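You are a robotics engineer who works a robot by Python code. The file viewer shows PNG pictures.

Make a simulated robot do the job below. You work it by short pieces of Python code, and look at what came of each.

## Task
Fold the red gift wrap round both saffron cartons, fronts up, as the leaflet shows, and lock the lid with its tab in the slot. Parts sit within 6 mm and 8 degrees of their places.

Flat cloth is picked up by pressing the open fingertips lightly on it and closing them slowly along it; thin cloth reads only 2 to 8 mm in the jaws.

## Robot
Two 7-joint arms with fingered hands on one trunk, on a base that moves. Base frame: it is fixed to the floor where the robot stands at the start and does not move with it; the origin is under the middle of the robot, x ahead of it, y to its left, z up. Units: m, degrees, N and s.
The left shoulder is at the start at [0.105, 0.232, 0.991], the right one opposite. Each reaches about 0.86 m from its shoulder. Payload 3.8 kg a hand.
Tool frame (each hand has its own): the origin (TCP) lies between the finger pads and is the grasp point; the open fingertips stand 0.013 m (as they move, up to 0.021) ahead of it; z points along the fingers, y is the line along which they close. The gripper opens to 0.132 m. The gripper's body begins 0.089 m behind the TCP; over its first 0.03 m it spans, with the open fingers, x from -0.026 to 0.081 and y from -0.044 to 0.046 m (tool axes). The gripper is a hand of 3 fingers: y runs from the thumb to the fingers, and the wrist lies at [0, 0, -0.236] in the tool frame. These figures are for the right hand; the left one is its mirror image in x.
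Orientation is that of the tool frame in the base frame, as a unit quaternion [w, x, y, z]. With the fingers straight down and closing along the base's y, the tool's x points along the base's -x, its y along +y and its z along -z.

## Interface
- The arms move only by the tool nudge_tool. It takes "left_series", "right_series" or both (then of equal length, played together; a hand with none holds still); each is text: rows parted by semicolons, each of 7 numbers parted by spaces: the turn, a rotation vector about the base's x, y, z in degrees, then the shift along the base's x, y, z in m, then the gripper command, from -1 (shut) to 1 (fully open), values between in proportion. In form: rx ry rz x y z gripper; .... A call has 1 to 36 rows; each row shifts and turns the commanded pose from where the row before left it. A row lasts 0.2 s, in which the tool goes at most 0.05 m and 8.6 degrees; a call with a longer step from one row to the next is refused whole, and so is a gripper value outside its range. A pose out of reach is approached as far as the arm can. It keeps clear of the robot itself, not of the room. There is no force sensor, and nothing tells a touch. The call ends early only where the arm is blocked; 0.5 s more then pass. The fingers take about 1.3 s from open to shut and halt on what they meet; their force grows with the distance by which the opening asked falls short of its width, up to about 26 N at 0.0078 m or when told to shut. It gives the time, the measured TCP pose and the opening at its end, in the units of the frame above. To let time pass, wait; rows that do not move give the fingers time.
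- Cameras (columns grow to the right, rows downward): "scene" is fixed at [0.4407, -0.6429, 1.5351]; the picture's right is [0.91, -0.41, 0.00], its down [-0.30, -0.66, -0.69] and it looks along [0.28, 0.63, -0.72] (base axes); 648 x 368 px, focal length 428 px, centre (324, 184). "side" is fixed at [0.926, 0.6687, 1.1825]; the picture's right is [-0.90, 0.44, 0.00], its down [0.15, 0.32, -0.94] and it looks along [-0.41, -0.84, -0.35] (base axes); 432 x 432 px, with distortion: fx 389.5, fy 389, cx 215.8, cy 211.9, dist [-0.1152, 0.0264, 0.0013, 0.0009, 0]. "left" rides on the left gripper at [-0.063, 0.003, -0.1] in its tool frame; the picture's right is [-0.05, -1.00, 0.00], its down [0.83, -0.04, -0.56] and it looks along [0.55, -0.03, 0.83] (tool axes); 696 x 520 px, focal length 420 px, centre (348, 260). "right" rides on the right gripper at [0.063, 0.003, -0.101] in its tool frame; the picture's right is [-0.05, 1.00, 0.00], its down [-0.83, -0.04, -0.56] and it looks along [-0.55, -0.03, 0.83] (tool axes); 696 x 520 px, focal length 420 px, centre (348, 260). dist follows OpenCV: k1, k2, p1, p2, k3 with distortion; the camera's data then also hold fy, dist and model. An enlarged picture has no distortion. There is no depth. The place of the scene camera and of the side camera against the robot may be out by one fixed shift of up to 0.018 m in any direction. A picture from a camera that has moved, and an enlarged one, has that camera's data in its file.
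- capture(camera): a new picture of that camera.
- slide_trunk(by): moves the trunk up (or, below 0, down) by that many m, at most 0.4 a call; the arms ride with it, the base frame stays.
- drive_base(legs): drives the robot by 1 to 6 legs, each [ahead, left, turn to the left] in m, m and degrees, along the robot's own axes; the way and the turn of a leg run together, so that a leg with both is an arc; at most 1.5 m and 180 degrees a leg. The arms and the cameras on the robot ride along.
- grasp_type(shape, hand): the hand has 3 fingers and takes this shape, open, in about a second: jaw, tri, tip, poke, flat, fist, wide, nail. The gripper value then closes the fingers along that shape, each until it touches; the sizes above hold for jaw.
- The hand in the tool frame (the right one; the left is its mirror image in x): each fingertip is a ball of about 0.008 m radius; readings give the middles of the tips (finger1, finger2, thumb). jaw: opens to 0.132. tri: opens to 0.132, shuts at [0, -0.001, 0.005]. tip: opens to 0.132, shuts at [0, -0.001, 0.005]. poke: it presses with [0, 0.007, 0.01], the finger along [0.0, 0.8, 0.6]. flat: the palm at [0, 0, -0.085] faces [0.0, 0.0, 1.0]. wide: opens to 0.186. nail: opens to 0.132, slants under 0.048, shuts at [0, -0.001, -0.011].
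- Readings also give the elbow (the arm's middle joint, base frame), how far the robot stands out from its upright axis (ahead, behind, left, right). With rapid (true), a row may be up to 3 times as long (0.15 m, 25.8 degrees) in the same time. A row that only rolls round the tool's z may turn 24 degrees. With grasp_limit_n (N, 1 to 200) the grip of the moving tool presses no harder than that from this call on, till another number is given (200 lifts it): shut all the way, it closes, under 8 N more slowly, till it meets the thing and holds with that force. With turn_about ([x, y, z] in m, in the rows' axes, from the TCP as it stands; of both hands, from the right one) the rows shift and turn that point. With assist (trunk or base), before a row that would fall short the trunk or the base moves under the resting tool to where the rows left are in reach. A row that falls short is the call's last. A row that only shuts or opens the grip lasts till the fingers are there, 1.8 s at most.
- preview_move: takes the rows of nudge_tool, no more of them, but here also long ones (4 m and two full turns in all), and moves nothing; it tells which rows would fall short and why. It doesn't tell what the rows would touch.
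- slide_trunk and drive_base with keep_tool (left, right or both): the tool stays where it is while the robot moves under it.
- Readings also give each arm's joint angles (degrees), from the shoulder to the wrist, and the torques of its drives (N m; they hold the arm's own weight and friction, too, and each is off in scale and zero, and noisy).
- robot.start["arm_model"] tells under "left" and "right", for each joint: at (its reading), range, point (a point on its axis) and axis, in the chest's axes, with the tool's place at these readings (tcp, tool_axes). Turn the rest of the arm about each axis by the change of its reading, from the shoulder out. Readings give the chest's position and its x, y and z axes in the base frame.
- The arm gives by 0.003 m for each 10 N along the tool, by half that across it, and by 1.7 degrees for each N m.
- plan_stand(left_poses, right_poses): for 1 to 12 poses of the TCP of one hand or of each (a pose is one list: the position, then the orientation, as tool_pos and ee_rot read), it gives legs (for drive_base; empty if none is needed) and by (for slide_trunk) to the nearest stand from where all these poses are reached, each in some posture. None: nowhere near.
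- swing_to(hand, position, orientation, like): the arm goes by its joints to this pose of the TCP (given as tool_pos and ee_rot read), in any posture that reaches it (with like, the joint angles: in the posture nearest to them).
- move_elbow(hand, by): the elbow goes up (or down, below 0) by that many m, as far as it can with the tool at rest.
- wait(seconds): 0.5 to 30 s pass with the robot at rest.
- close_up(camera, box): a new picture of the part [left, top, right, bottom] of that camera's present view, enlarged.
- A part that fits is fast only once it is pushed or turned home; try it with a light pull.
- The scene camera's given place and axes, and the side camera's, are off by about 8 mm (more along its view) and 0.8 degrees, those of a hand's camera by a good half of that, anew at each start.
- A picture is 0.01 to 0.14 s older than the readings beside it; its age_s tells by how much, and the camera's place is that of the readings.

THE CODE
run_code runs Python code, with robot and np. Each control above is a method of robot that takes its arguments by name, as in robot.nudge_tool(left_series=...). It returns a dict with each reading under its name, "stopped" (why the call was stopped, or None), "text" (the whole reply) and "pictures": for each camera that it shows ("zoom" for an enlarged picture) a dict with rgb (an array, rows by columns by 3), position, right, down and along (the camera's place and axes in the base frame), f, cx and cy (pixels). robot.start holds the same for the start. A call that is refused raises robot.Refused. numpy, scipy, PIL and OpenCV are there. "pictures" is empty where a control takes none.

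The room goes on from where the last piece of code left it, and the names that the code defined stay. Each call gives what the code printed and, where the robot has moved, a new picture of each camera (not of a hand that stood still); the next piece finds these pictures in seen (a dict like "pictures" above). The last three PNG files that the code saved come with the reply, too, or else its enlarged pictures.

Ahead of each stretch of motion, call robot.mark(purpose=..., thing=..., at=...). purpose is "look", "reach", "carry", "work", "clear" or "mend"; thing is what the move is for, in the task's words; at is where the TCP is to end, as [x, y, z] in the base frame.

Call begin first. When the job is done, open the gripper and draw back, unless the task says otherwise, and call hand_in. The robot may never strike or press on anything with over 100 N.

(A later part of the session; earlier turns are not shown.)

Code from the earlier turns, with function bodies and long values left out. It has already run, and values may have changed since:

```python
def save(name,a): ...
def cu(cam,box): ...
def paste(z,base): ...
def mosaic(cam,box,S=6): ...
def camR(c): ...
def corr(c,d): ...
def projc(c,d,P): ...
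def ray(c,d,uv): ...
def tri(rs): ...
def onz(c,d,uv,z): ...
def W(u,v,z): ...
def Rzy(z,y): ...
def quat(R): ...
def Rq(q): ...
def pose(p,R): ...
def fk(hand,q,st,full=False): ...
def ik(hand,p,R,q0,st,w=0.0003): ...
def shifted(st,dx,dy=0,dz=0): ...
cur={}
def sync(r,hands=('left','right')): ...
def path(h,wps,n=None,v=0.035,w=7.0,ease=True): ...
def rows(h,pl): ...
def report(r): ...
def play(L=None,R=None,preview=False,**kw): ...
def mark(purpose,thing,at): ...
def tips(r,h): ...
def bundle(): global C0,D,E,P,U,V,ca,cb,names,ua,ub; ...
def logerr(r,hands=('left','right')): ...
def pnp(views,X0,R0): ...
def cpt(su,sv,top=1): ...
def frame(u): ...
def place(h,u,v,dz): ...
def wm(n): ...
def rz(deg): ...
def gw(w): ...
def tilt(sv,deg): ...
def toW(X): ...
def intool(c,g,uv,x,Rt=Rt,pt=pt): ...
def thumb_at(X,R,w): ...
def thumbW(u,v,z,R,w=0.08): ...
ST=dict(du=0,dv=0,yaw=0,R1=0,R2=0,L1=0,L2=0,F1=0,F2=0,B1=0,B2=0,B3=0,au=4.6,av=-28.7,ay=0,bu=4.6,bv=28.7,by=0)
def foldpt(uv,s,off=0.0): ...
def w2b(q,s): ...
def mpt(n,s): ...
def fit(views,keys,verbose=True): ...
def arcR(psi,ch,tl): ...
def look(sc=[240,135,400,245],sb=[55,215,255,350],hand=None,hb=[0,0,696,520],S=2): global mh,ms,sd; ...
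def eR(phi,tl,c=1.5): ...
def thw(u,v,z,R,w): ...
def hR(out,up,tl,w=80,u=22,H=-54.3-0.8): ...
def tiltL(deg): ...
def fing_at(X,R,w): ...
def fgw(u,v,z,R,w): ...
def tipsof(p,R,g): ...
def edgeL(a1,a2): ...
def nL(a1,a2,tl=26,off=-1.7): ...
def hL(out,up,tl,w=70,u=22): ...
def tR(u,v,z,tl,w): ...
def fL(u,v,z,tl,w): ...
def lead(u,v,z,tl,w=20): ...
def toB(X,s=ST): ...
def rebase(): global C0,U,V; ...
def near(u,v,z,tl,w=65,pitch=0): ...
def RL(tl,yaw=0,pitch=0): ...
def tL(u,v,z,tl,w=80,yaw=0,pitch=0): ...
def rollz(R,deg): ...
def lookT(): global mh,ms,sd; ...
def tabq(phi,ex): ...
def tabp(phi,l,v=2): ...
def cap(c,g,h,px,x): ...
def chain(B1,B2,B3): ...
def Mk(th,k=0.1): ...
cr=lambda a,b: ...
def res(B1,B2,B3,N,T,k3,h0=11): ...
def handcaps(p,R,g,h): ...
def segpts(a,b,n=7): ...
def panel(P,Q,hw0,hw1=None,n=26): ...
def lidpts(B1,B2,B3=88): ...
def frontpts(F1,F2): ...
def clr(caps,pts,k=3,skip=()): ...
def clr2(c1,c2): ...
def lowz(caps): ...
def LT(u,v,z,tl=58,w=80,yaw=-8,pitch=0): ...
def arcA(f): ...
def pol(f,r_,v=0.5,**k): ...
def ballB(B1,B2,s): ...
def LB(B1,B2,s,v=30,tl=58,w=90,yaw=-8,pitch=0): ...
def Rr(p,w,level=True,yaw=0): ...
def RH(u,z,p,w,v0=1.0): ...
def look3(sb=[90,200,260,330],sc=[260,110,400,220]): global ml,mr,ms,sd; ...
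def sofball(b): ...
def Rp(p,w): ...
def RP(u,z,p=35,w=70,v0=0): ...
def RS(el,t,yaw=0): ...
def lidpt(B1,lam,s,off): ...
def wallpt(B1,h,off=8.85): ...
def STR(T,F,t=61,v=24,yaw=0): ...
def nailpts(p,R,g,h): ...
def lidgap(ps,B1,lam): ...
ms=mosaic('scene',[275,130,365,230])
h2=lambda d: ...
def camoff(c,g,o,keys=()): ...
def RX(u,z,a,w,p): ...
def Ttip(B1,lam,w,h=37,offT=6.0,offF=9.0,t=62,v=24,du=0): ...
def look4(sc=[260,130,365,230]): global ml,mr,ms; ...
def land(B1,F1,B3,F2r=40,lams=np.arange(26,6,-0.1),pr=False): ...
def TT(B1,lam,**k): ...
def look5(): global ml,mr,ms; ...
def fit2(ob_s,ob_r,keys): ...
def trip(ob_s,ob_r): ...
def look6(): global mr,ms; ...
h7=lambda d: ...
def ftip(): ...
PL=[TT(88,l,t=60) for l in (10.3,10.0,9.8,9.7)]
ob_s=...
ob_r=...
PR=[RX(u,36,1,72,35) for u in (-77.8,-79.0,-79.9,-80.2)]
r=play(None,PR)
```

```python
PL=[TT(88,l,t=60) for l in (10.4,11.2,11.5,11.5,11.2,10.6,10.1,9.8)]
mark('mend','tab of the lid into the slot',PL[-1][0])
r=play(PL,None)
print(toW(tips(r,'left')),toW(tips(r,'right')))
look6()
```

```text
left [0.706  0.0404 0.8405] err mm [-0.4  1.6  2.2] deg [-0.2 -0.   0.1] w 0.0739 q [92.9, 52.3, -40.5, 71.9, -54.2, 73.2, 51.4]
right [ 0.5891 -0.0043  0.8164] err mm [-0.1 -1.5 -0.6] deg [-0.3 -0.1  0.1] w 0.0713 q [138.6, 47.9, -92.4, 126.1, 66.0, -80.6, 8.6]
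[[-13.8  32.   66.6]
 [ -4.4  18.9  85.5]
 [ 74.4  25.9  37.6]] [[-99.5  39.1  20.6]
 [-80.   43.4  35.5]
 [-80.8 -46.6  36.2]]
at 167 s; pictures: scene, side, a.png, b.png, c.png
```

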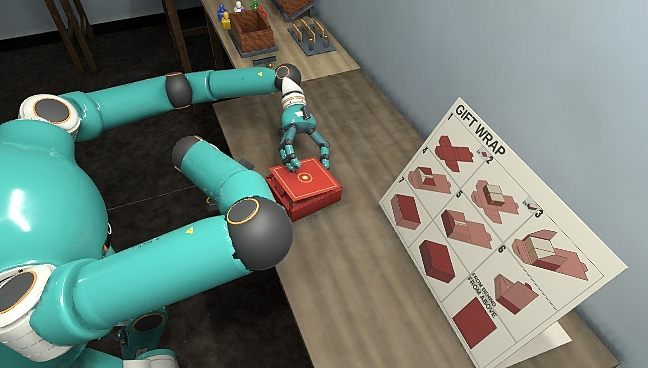

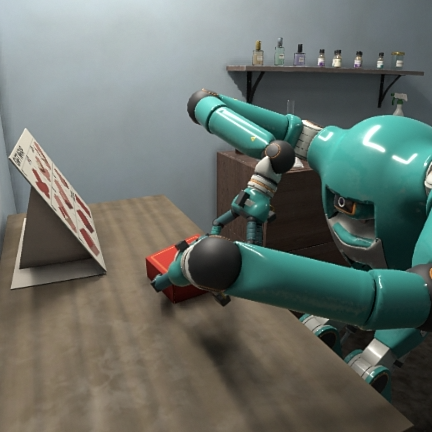

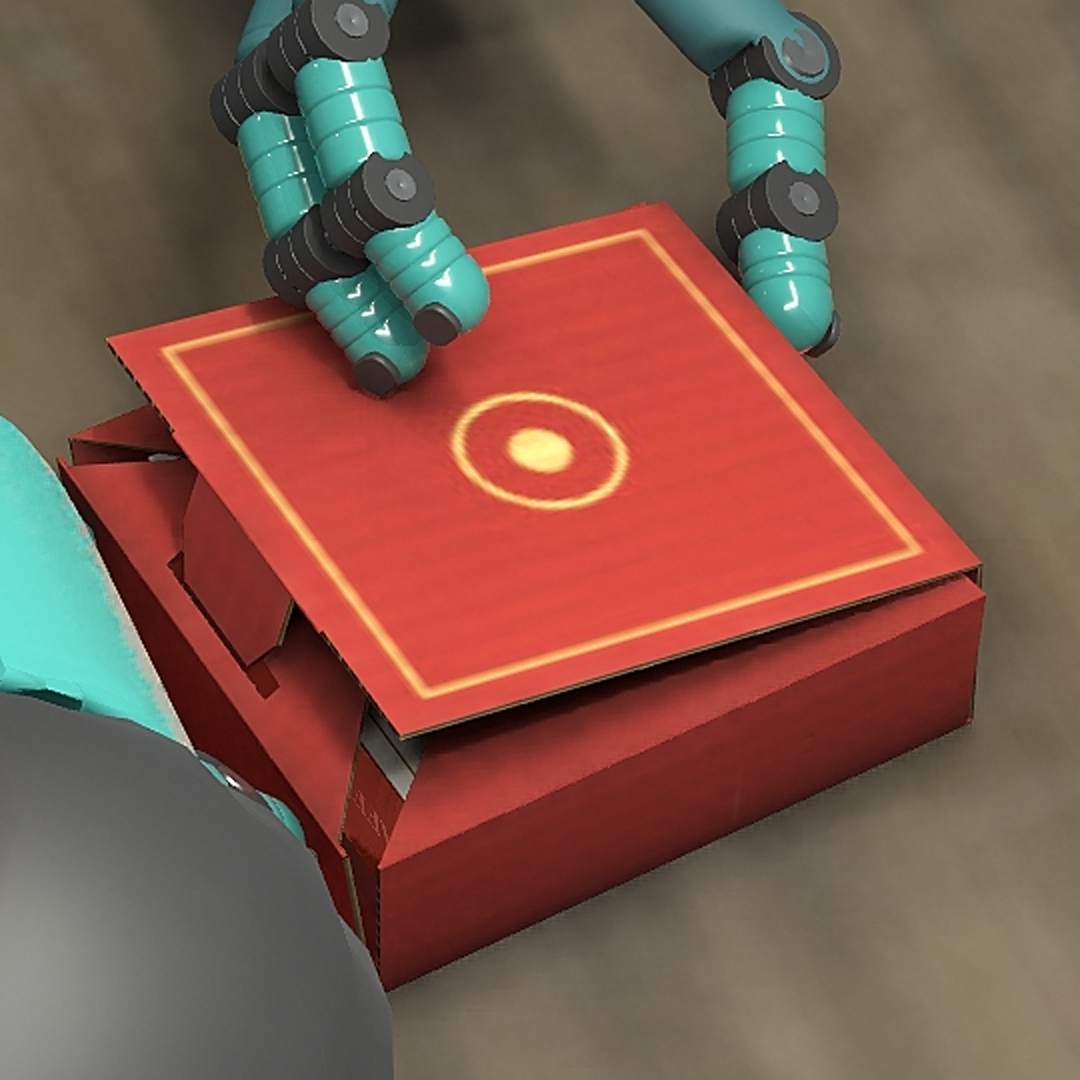

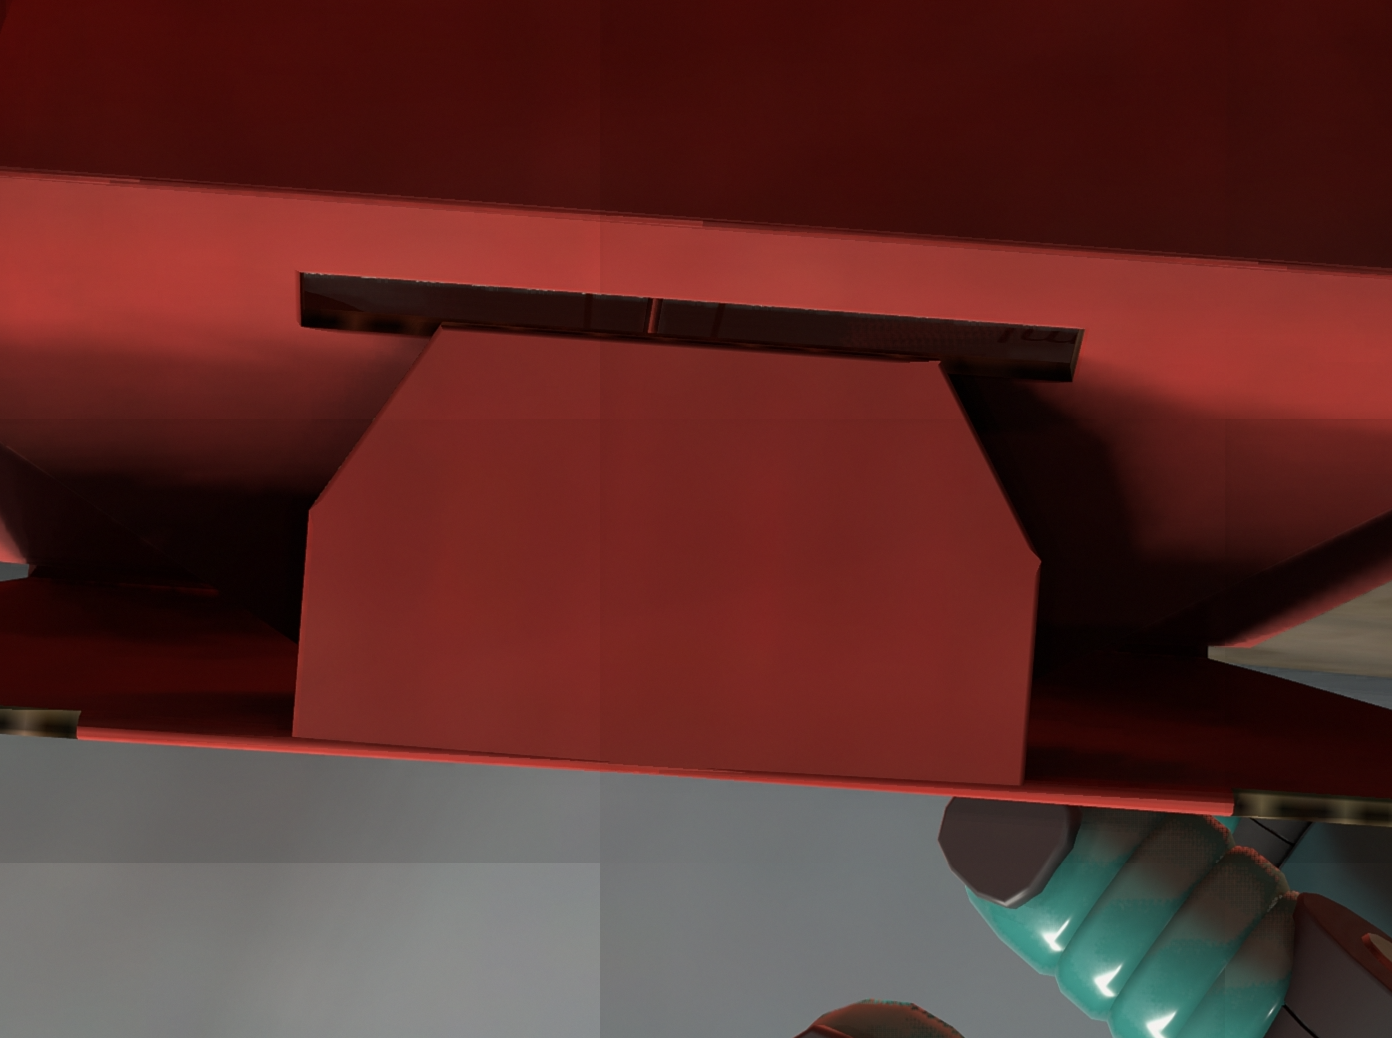

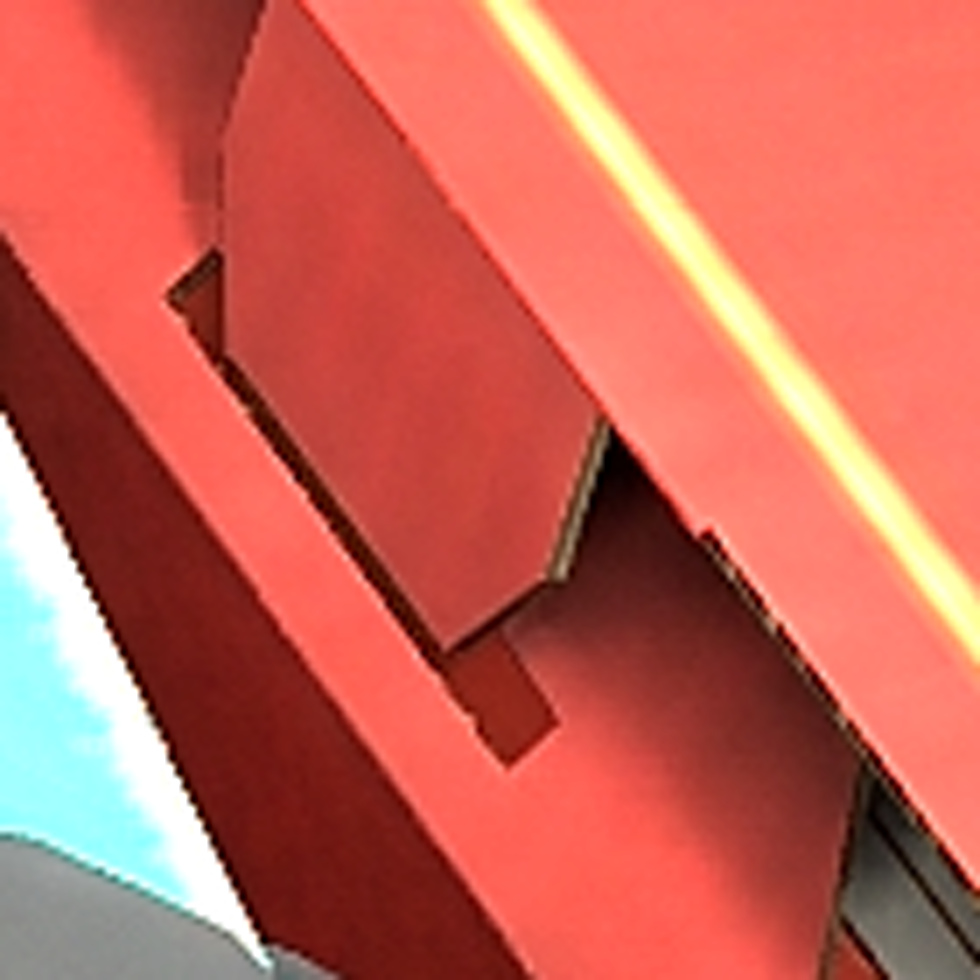

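```python
ob_s={**h7(dict(sRio=(507,770),sRoo=(559,722),sLio=(164,297),sLoo=(217,247),tRo=(445,653),tLo=(222,355),t1Ro=(547,578))),
      **h2(dict(lidLo=(106,340),lidRo=(399,737),BwRo=(980,569),BwLo=(666,204),BR=(970,721),RwFo=(381,871),RwBo=(987,597),FwRo=(341,852)))}
ob_r=dict(sRio=(298,271),sLio=(1084,329),sRoo=(300,326),sLoo=(1072,381),tRo=(441,328),tLo=(939,362),t1Ro=(310,511),t1Lo=(1039,560),t0Ro=(294,737),t0Lo=(1021,784))
fit2(ob_s,ob_r,['du','dv','yaw','B1','B2','B3','R1','F1','F2'])
print(trip(ob_s,ob_r)); print('now',ftip())
print(land(ST['B1'],ST['F1'],ST['B3'],40))
for l in (6,3,0,-1.5):
    ps=TT(88,l,t=60); c=handcaps(*ps,'left'); print(l,toW(tipsof(*ps))[1:].tolist(),lowz(c),clr(c,lidpts(88,92-max(l,0)),7)[2:])
```

```text
cam [ 0.2 -0.1  0.6] {'du': -1.2, 'dv': -0.2, 'yaw': 0.8, 'B1': 89.1, 'B2': 80.6, 'B3': 78.8, 'R1': 84.6, 'F1': 84.5, 'F2': 63.4} lam 10.3 phi 32.2 sum 173.5
{'sRio': [-0.4, 0.1], 'sRoo': [-0.5, 0.0], 'sLio': [-0.1, -0.3], 'sLoo': [-0.6, 0.1], 'tRo': [-0.7, 0.5], 'tLo': [0.1, -0.2], 't1Ro': [-0.8, 0.5], 'lidLo': [0.4, -0.5], 'lidRo': [0.2, -0.6], 'BwRo': [0.6, -3.2], 'BwLo': [0.3, -1.8], 'BR': [0.4, 1.0], 'RwFo': [0.2, -0.4], 'RwBo': [-0.3, 0.5], 'FwRo': [1.3, 3.1]}
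{'sRio': [1.3, 0.4], 'sLio': [-0.8, 0.0], 'sRoo': [0.9, -0.1], 'sLoo': [-0.9, -0.1], 'tRo': [0.0, -2.2], 'tLo': [0.3, -1.5], 't1Ro': [-0.0, -0.5], 't1Lo': [0.1, 0.0], 't0Ro': [-0.4, 2.4], 't0Lo': [-0.3, 2.8]}
{'sRio': [-67.4, -21.7, 45.8], 'sRoo': [-64.1, -21.6, 47.9], 'sLio': [-67.9, 19.6, 45.8], 'sLoo': [-64.5, 19.7, 47.8], 'tRo': [-67.2, -14.0, 48.2], 'tLo': [-67.9, 11.9, 48.2], 't1Ro': [-63.3, -20.0, 57.4]}
now (105.6, 0.1)
(np.float64(9.4), np.float64(27.7), np.float64(5.1))
6 [[-14.8, 29.8, 59.9], [73.6, 24.2, 35.8]] [(27.5, 't0'), (27.5, 'td')] [(-2.5, 't0'), (-2.5, 'td'), (2.6, 'tk1'), (4.1, 'tm'), (5.8, 'fnk1')]
3 [[-15.9, 29.8, 55.6], [73.6, 24.2, 35.8]] [(27.5, 't0'), (27.5, 'td')] [(-2.5, 't0'), (-2.5, 'td'), (2.1, 'tk1'), (3.6, 'tm'), (5.9, 'fnk1')]
0 [[-16.8, 29.8, 51.2], [73.6, 24.2, 35.8]] [(26.9, 'cam'), (27.5, 't0')] [(-2.5, 't0'), (-2.5, 'td'), (1.7, 'tk1'), (3.2, 'tm'), (6.0, 'fnk1')]
-1.5 [[-17.1, 29.8, 49.0], [73.6, 24.2, 35.8]] [(25.8, 'cam'), (27.5, 't0')] [(-2.5, 't0'), (-2.5, 'td'), (1.4, 'tk1'), (2.9, 'tm'), (3.7, 'fnk1')]
at 167 s; pictures: none, as the robot has not moved
```

```python
PL=[TT(88,l,t=60) for l in (9.6,9.2,8.7,8.2,7.7,7.4)]
PR=[RX(u,36,1,72,35) for u in (-80.8,-81.1,-81.1,-81.1,-80.8,-80.4)]
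mark('work','tab of the lid into the slot',TT(88,0,t=60)[0])
r=play(PL,PR)
print(toW(tips(r,'left')),toW(tips(r,'right')))
look6()
```

```text
left [0.706  0.0389 0.8381] err mm [0.4 0.2 1.4] deg [ 0.1 -0.1 -0.3] w 0.0754 q [92.6, 52.7, -40.5, 73.1, -55.3, 72.3, 50.3]
right [ 0.5895 -0.0042  0.8168] err mm [ 0.5 -1.4 -0.2] deg [-0.3  0.1 -0.1] w 0.0728 q [138.6, 47.8, -92.4, 126.0, 66.1, -80.7, 8.7]
[[-14.8  30.9  63.8]
 [ -5.7  17.5  81.5]
 [ 75.   23.1  36.6]] [[-99.   39.1  21. ]
 [-79.5  43.5  35.8]
 [-79.9 -46.9  35.5]]
at 168 s; pictures: scene, left, side, a.png, b.png, c.png
```

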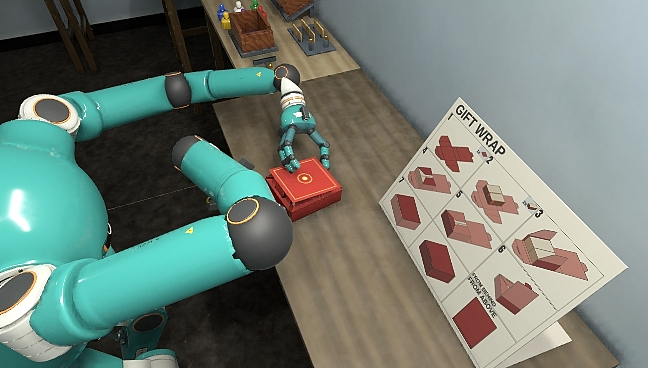

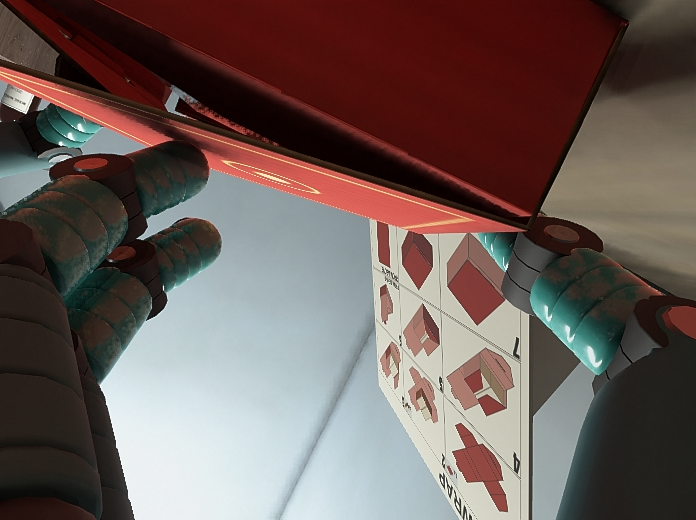

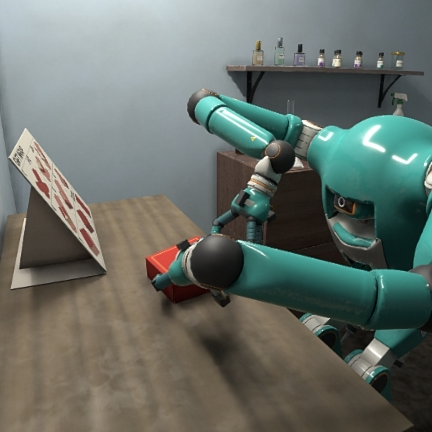

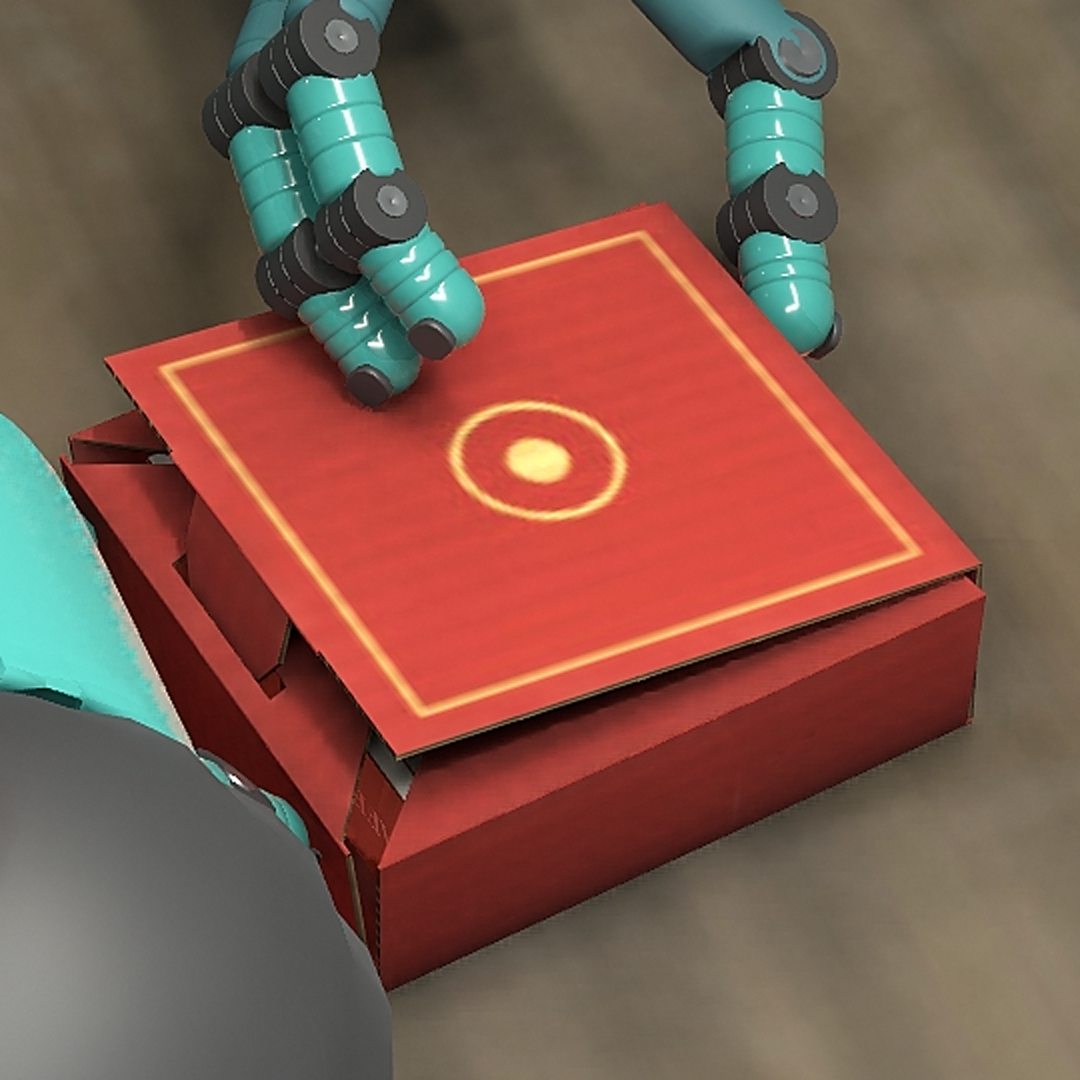

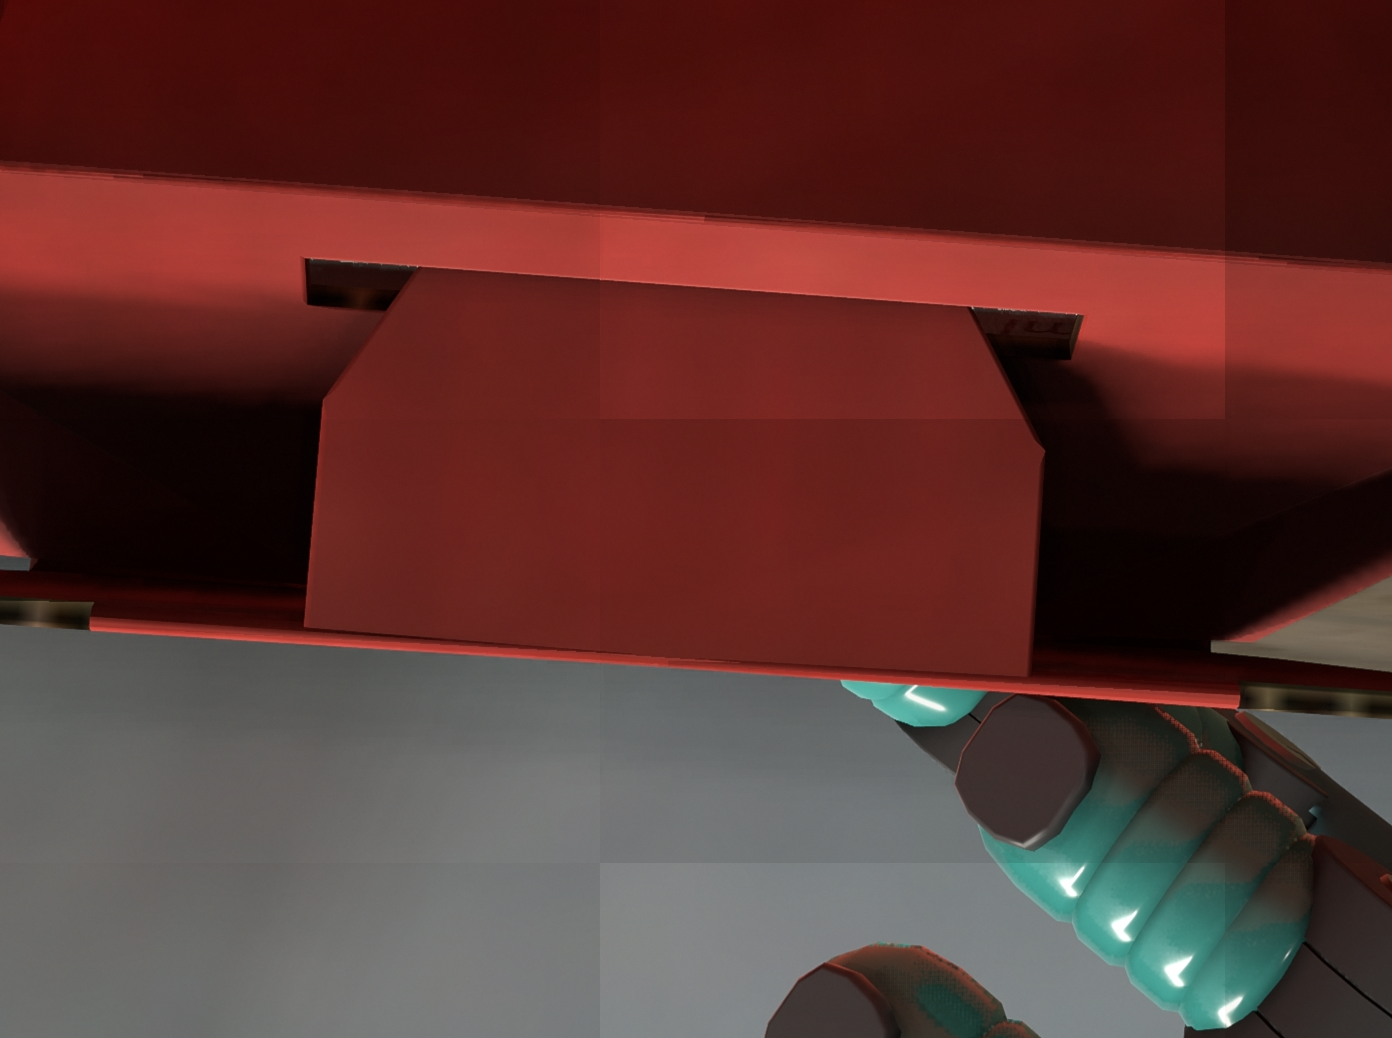

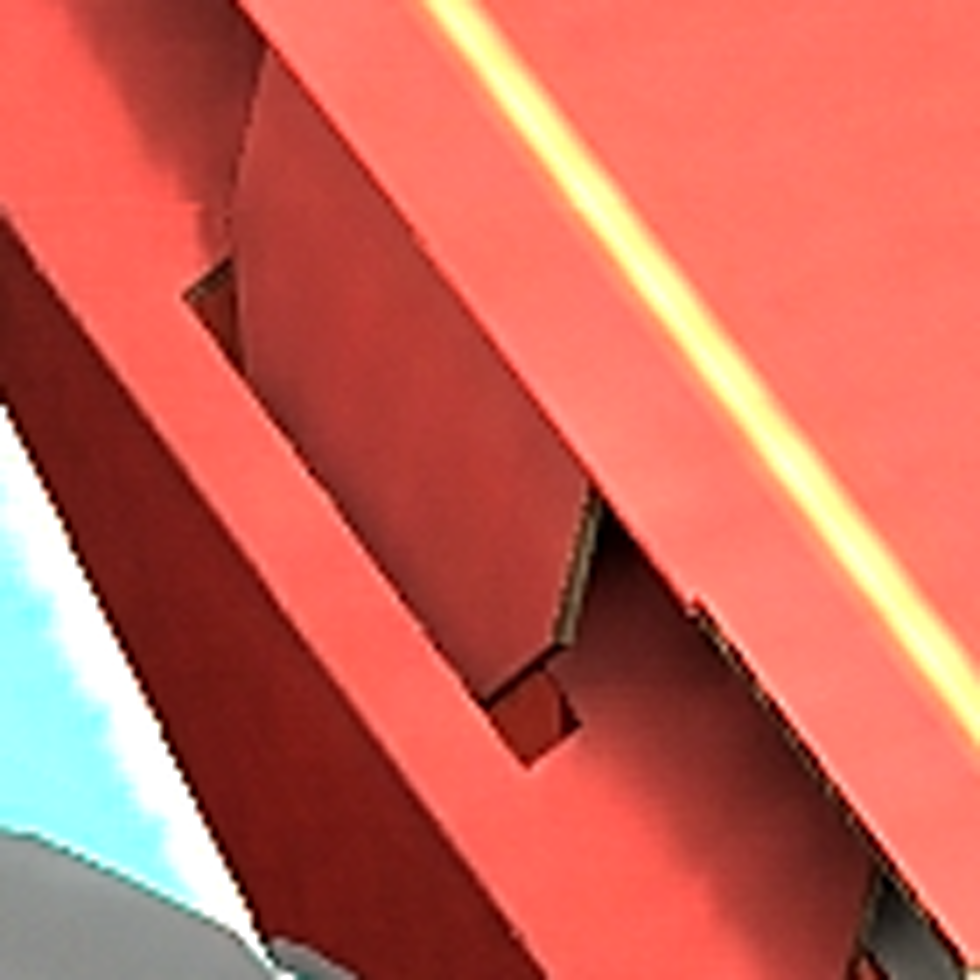

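```python
ls=(6.9,6.0,5.0,4.0,3.0,2.0,1.0,0.1,-0.7,-1.3,-1.6)
PL=[TT(88,l,t=60) for l in ls]
PR=[RX(u,36,1,72,35) for u in (-80.1,-79.6,-79.0,-78.4,-77.9,-77.5,-77.2,-77.0)]
r=play(PL,PR)
print(toW(tips(r,'left')),toW(tips(r,'right')),r['left_joint torques'])
look6()
ml=mosaic('left',[0,0,696,300],S=2); save('c.png',ml['rgb'])
```

```text
left [0.7017 0.0397 0.835 ] err mm [-1.4  1.2  4.5] deg [-0.   0.2  0.1] w 0.0741 q [90.1, 55.1, -39.8, 80.0, -59.0, 66.7, 47.7]
right [ 0.5915 -0.0036  0.8177] err mm [-0.9 -1.2  0.7] deg [-0.2 -0.1 -0. ] w 0.0714 q [138.5, 48.0, -92.4, 125.4, 66.1, -80.3, 7.9]
[[-18.8  30.8  53.1]
 [-12.8  18.5  72.9]
 [ 73.5  26.3  40.2]] [[-96.9  39.5  22. ]
 [-77.5  43.9  36.8]
 [-78.1 -45.6  37.3]] [15.76, 5.48, 5.02, 1.43, -0.11, 0.58, -0.08]
at 171 s; pictures: scene, right, left, side, a.png, b.png, c.png
```

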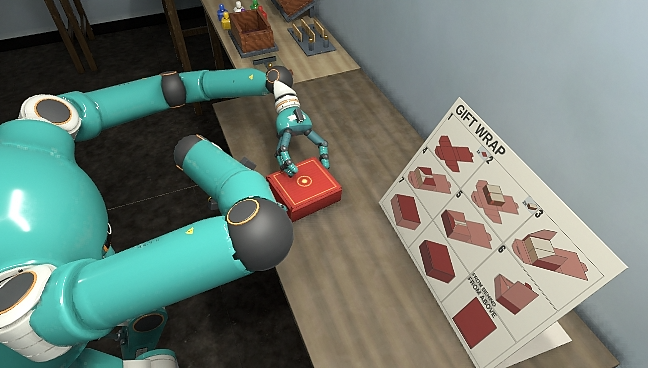

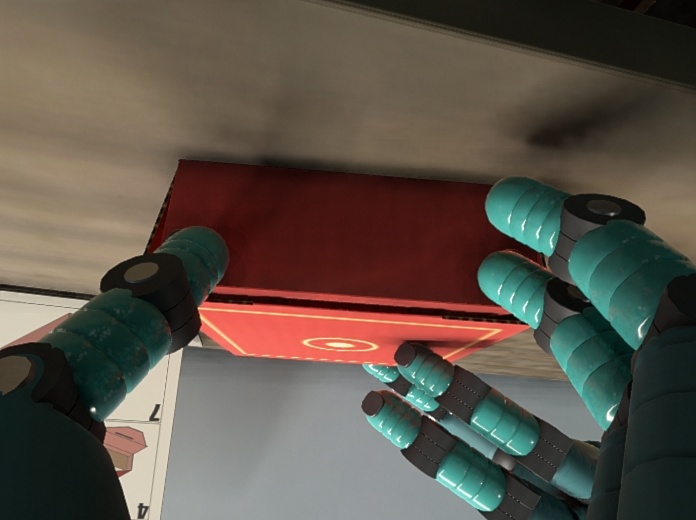

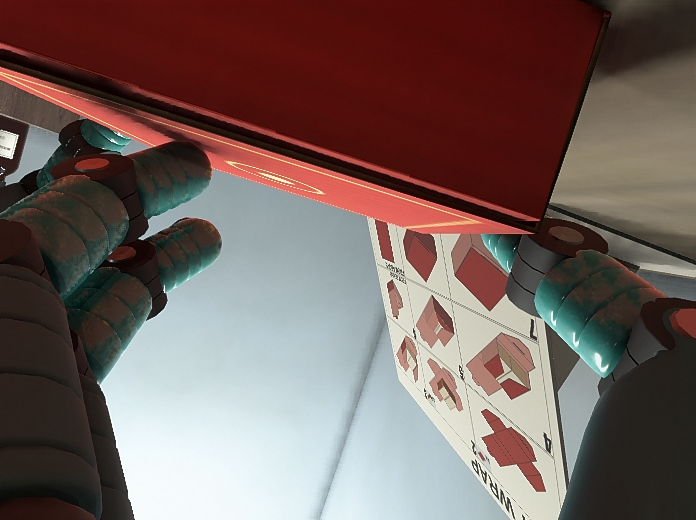

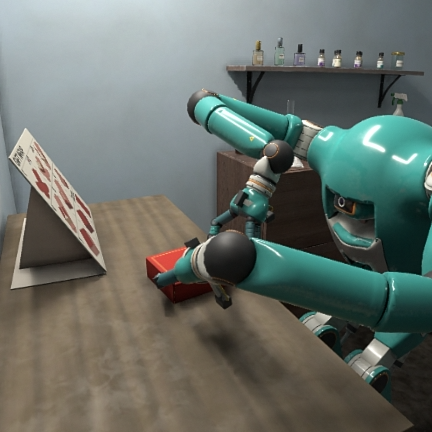

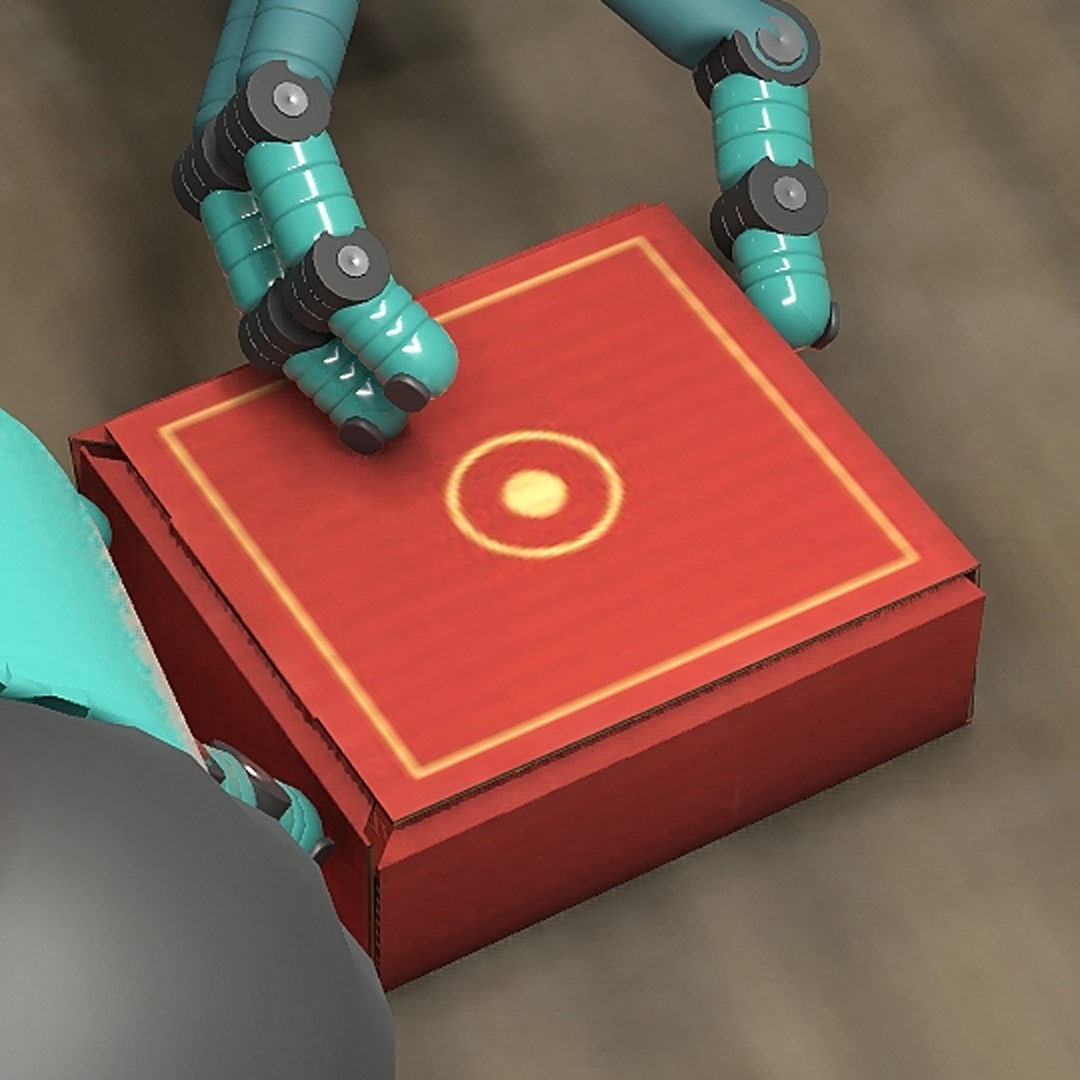

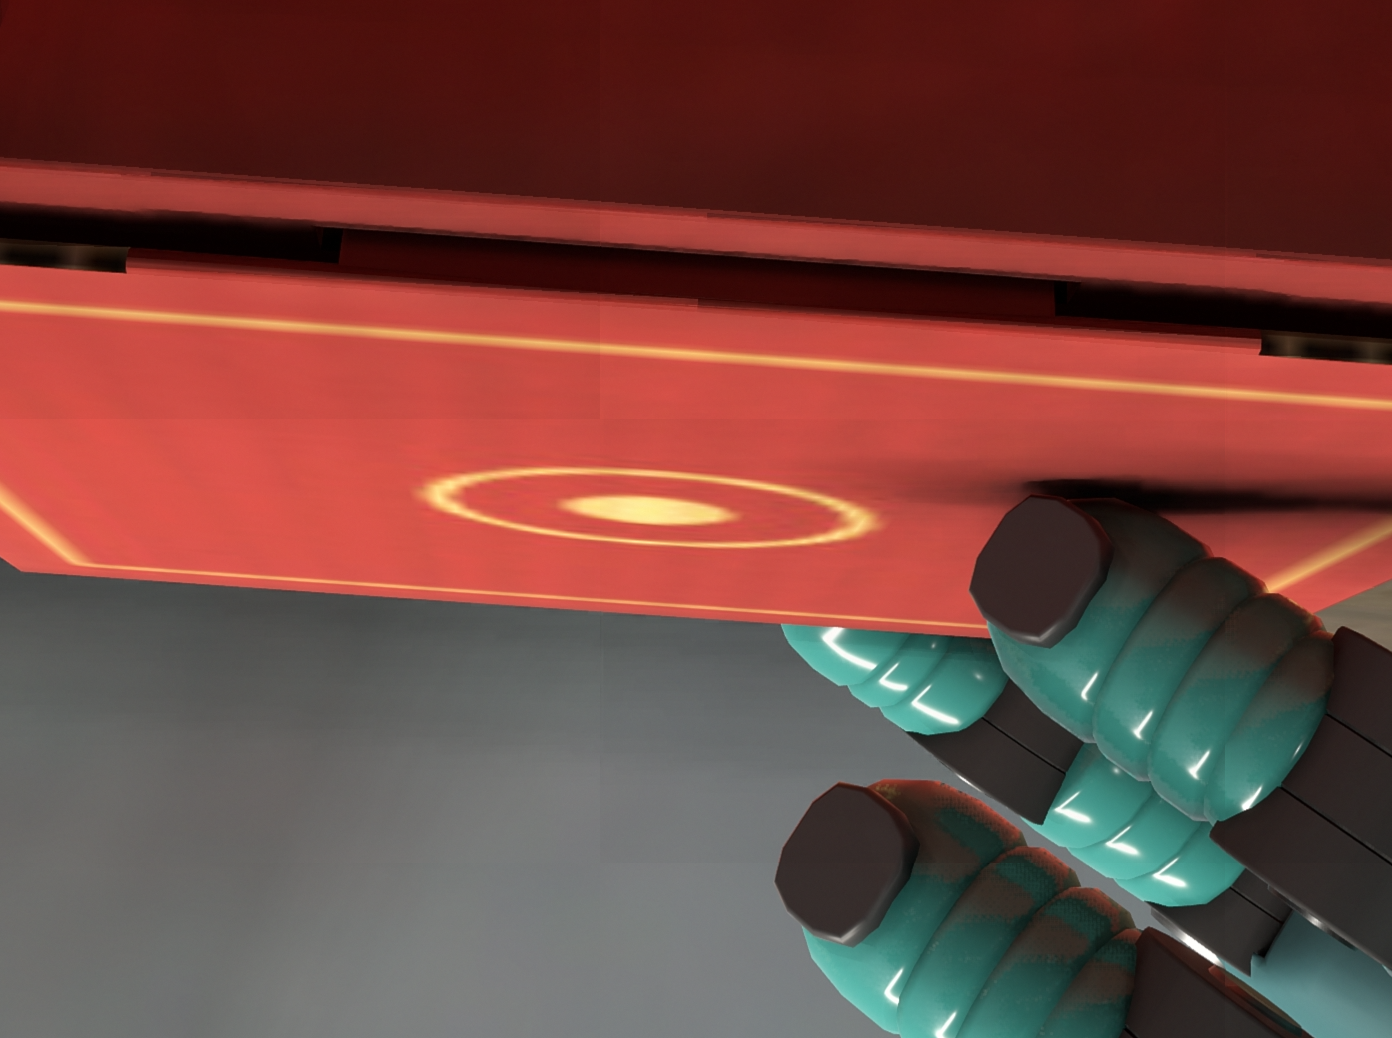

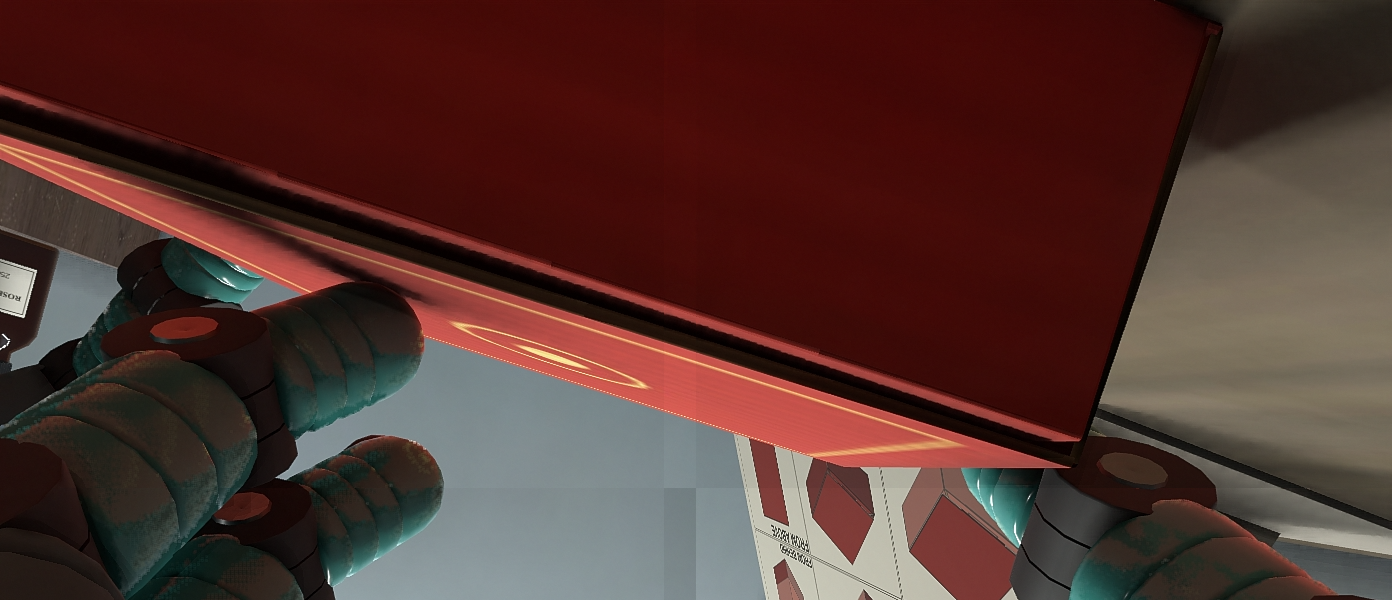

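```python
ob_s=h2(dict(lidLo=(104,427),lidRo=(393,823),BwRo=(979,569),BwLo=(664,205),BR=(970,721),RwFo=(381,871),RwBo=(987,597),LwFo=(69,438),FwRo=(368,842)))
fit([(ms,0,ob_s)],['du','dv','yaw','B1','B2','R1','L1','F1']); print('lam',180-ST['B1']-ST['B2'])
p0,R0,g0=cur['left']
PL=[TT(88,l,t=60) for l in (-2.2,-3.0,-3.5,-3.7)]
r=play(PL,None)
print(toW(tips(r,'left')),toW(tips(r,'right')),r['left_joint torques'])
look6()
```

```text
{'du': -1.3, 'dv': -0.3, 'yaw': 0.8, 'B1': 90.0, 'B2': 89.9, 'R1': 84.7, 'L1': 83.4, 'F1': 91.6} rms 0.94
{}
lam 0.10514197913951762
left [0.7017 0.0401 0.8353] err mm [-1.   1.7  6.3] deg [-0.4  0.9  0.1] w 0.0742 q [89.7, 55.3, -39.5, 80.6, -59.3, 66.0, 46.9]
right [ 0.5924 -0.0035  0.8182] err mm [-0.  -1.1  1.2] deg [-0.2 -0.1  0.2] w 0.0717 q [138.5, 48.1, -92.3, 125.6, 66.1, -80.3, 7.9]
[[-18.7  31.2  52.4]
 [-13.1  19.   72.3]
 [ 73.4  26.1  42.4]] [[-96.2  39.5  22.5]
 [-76.8  43.4  35.9]
 [-77.  -45.6  37.7]] [13.85, 4.68, 3.07, 1.48, -1.04, 1.14, -0.36]
at 172 s; pictures: scene, side, a.png, b.png, c.png
```

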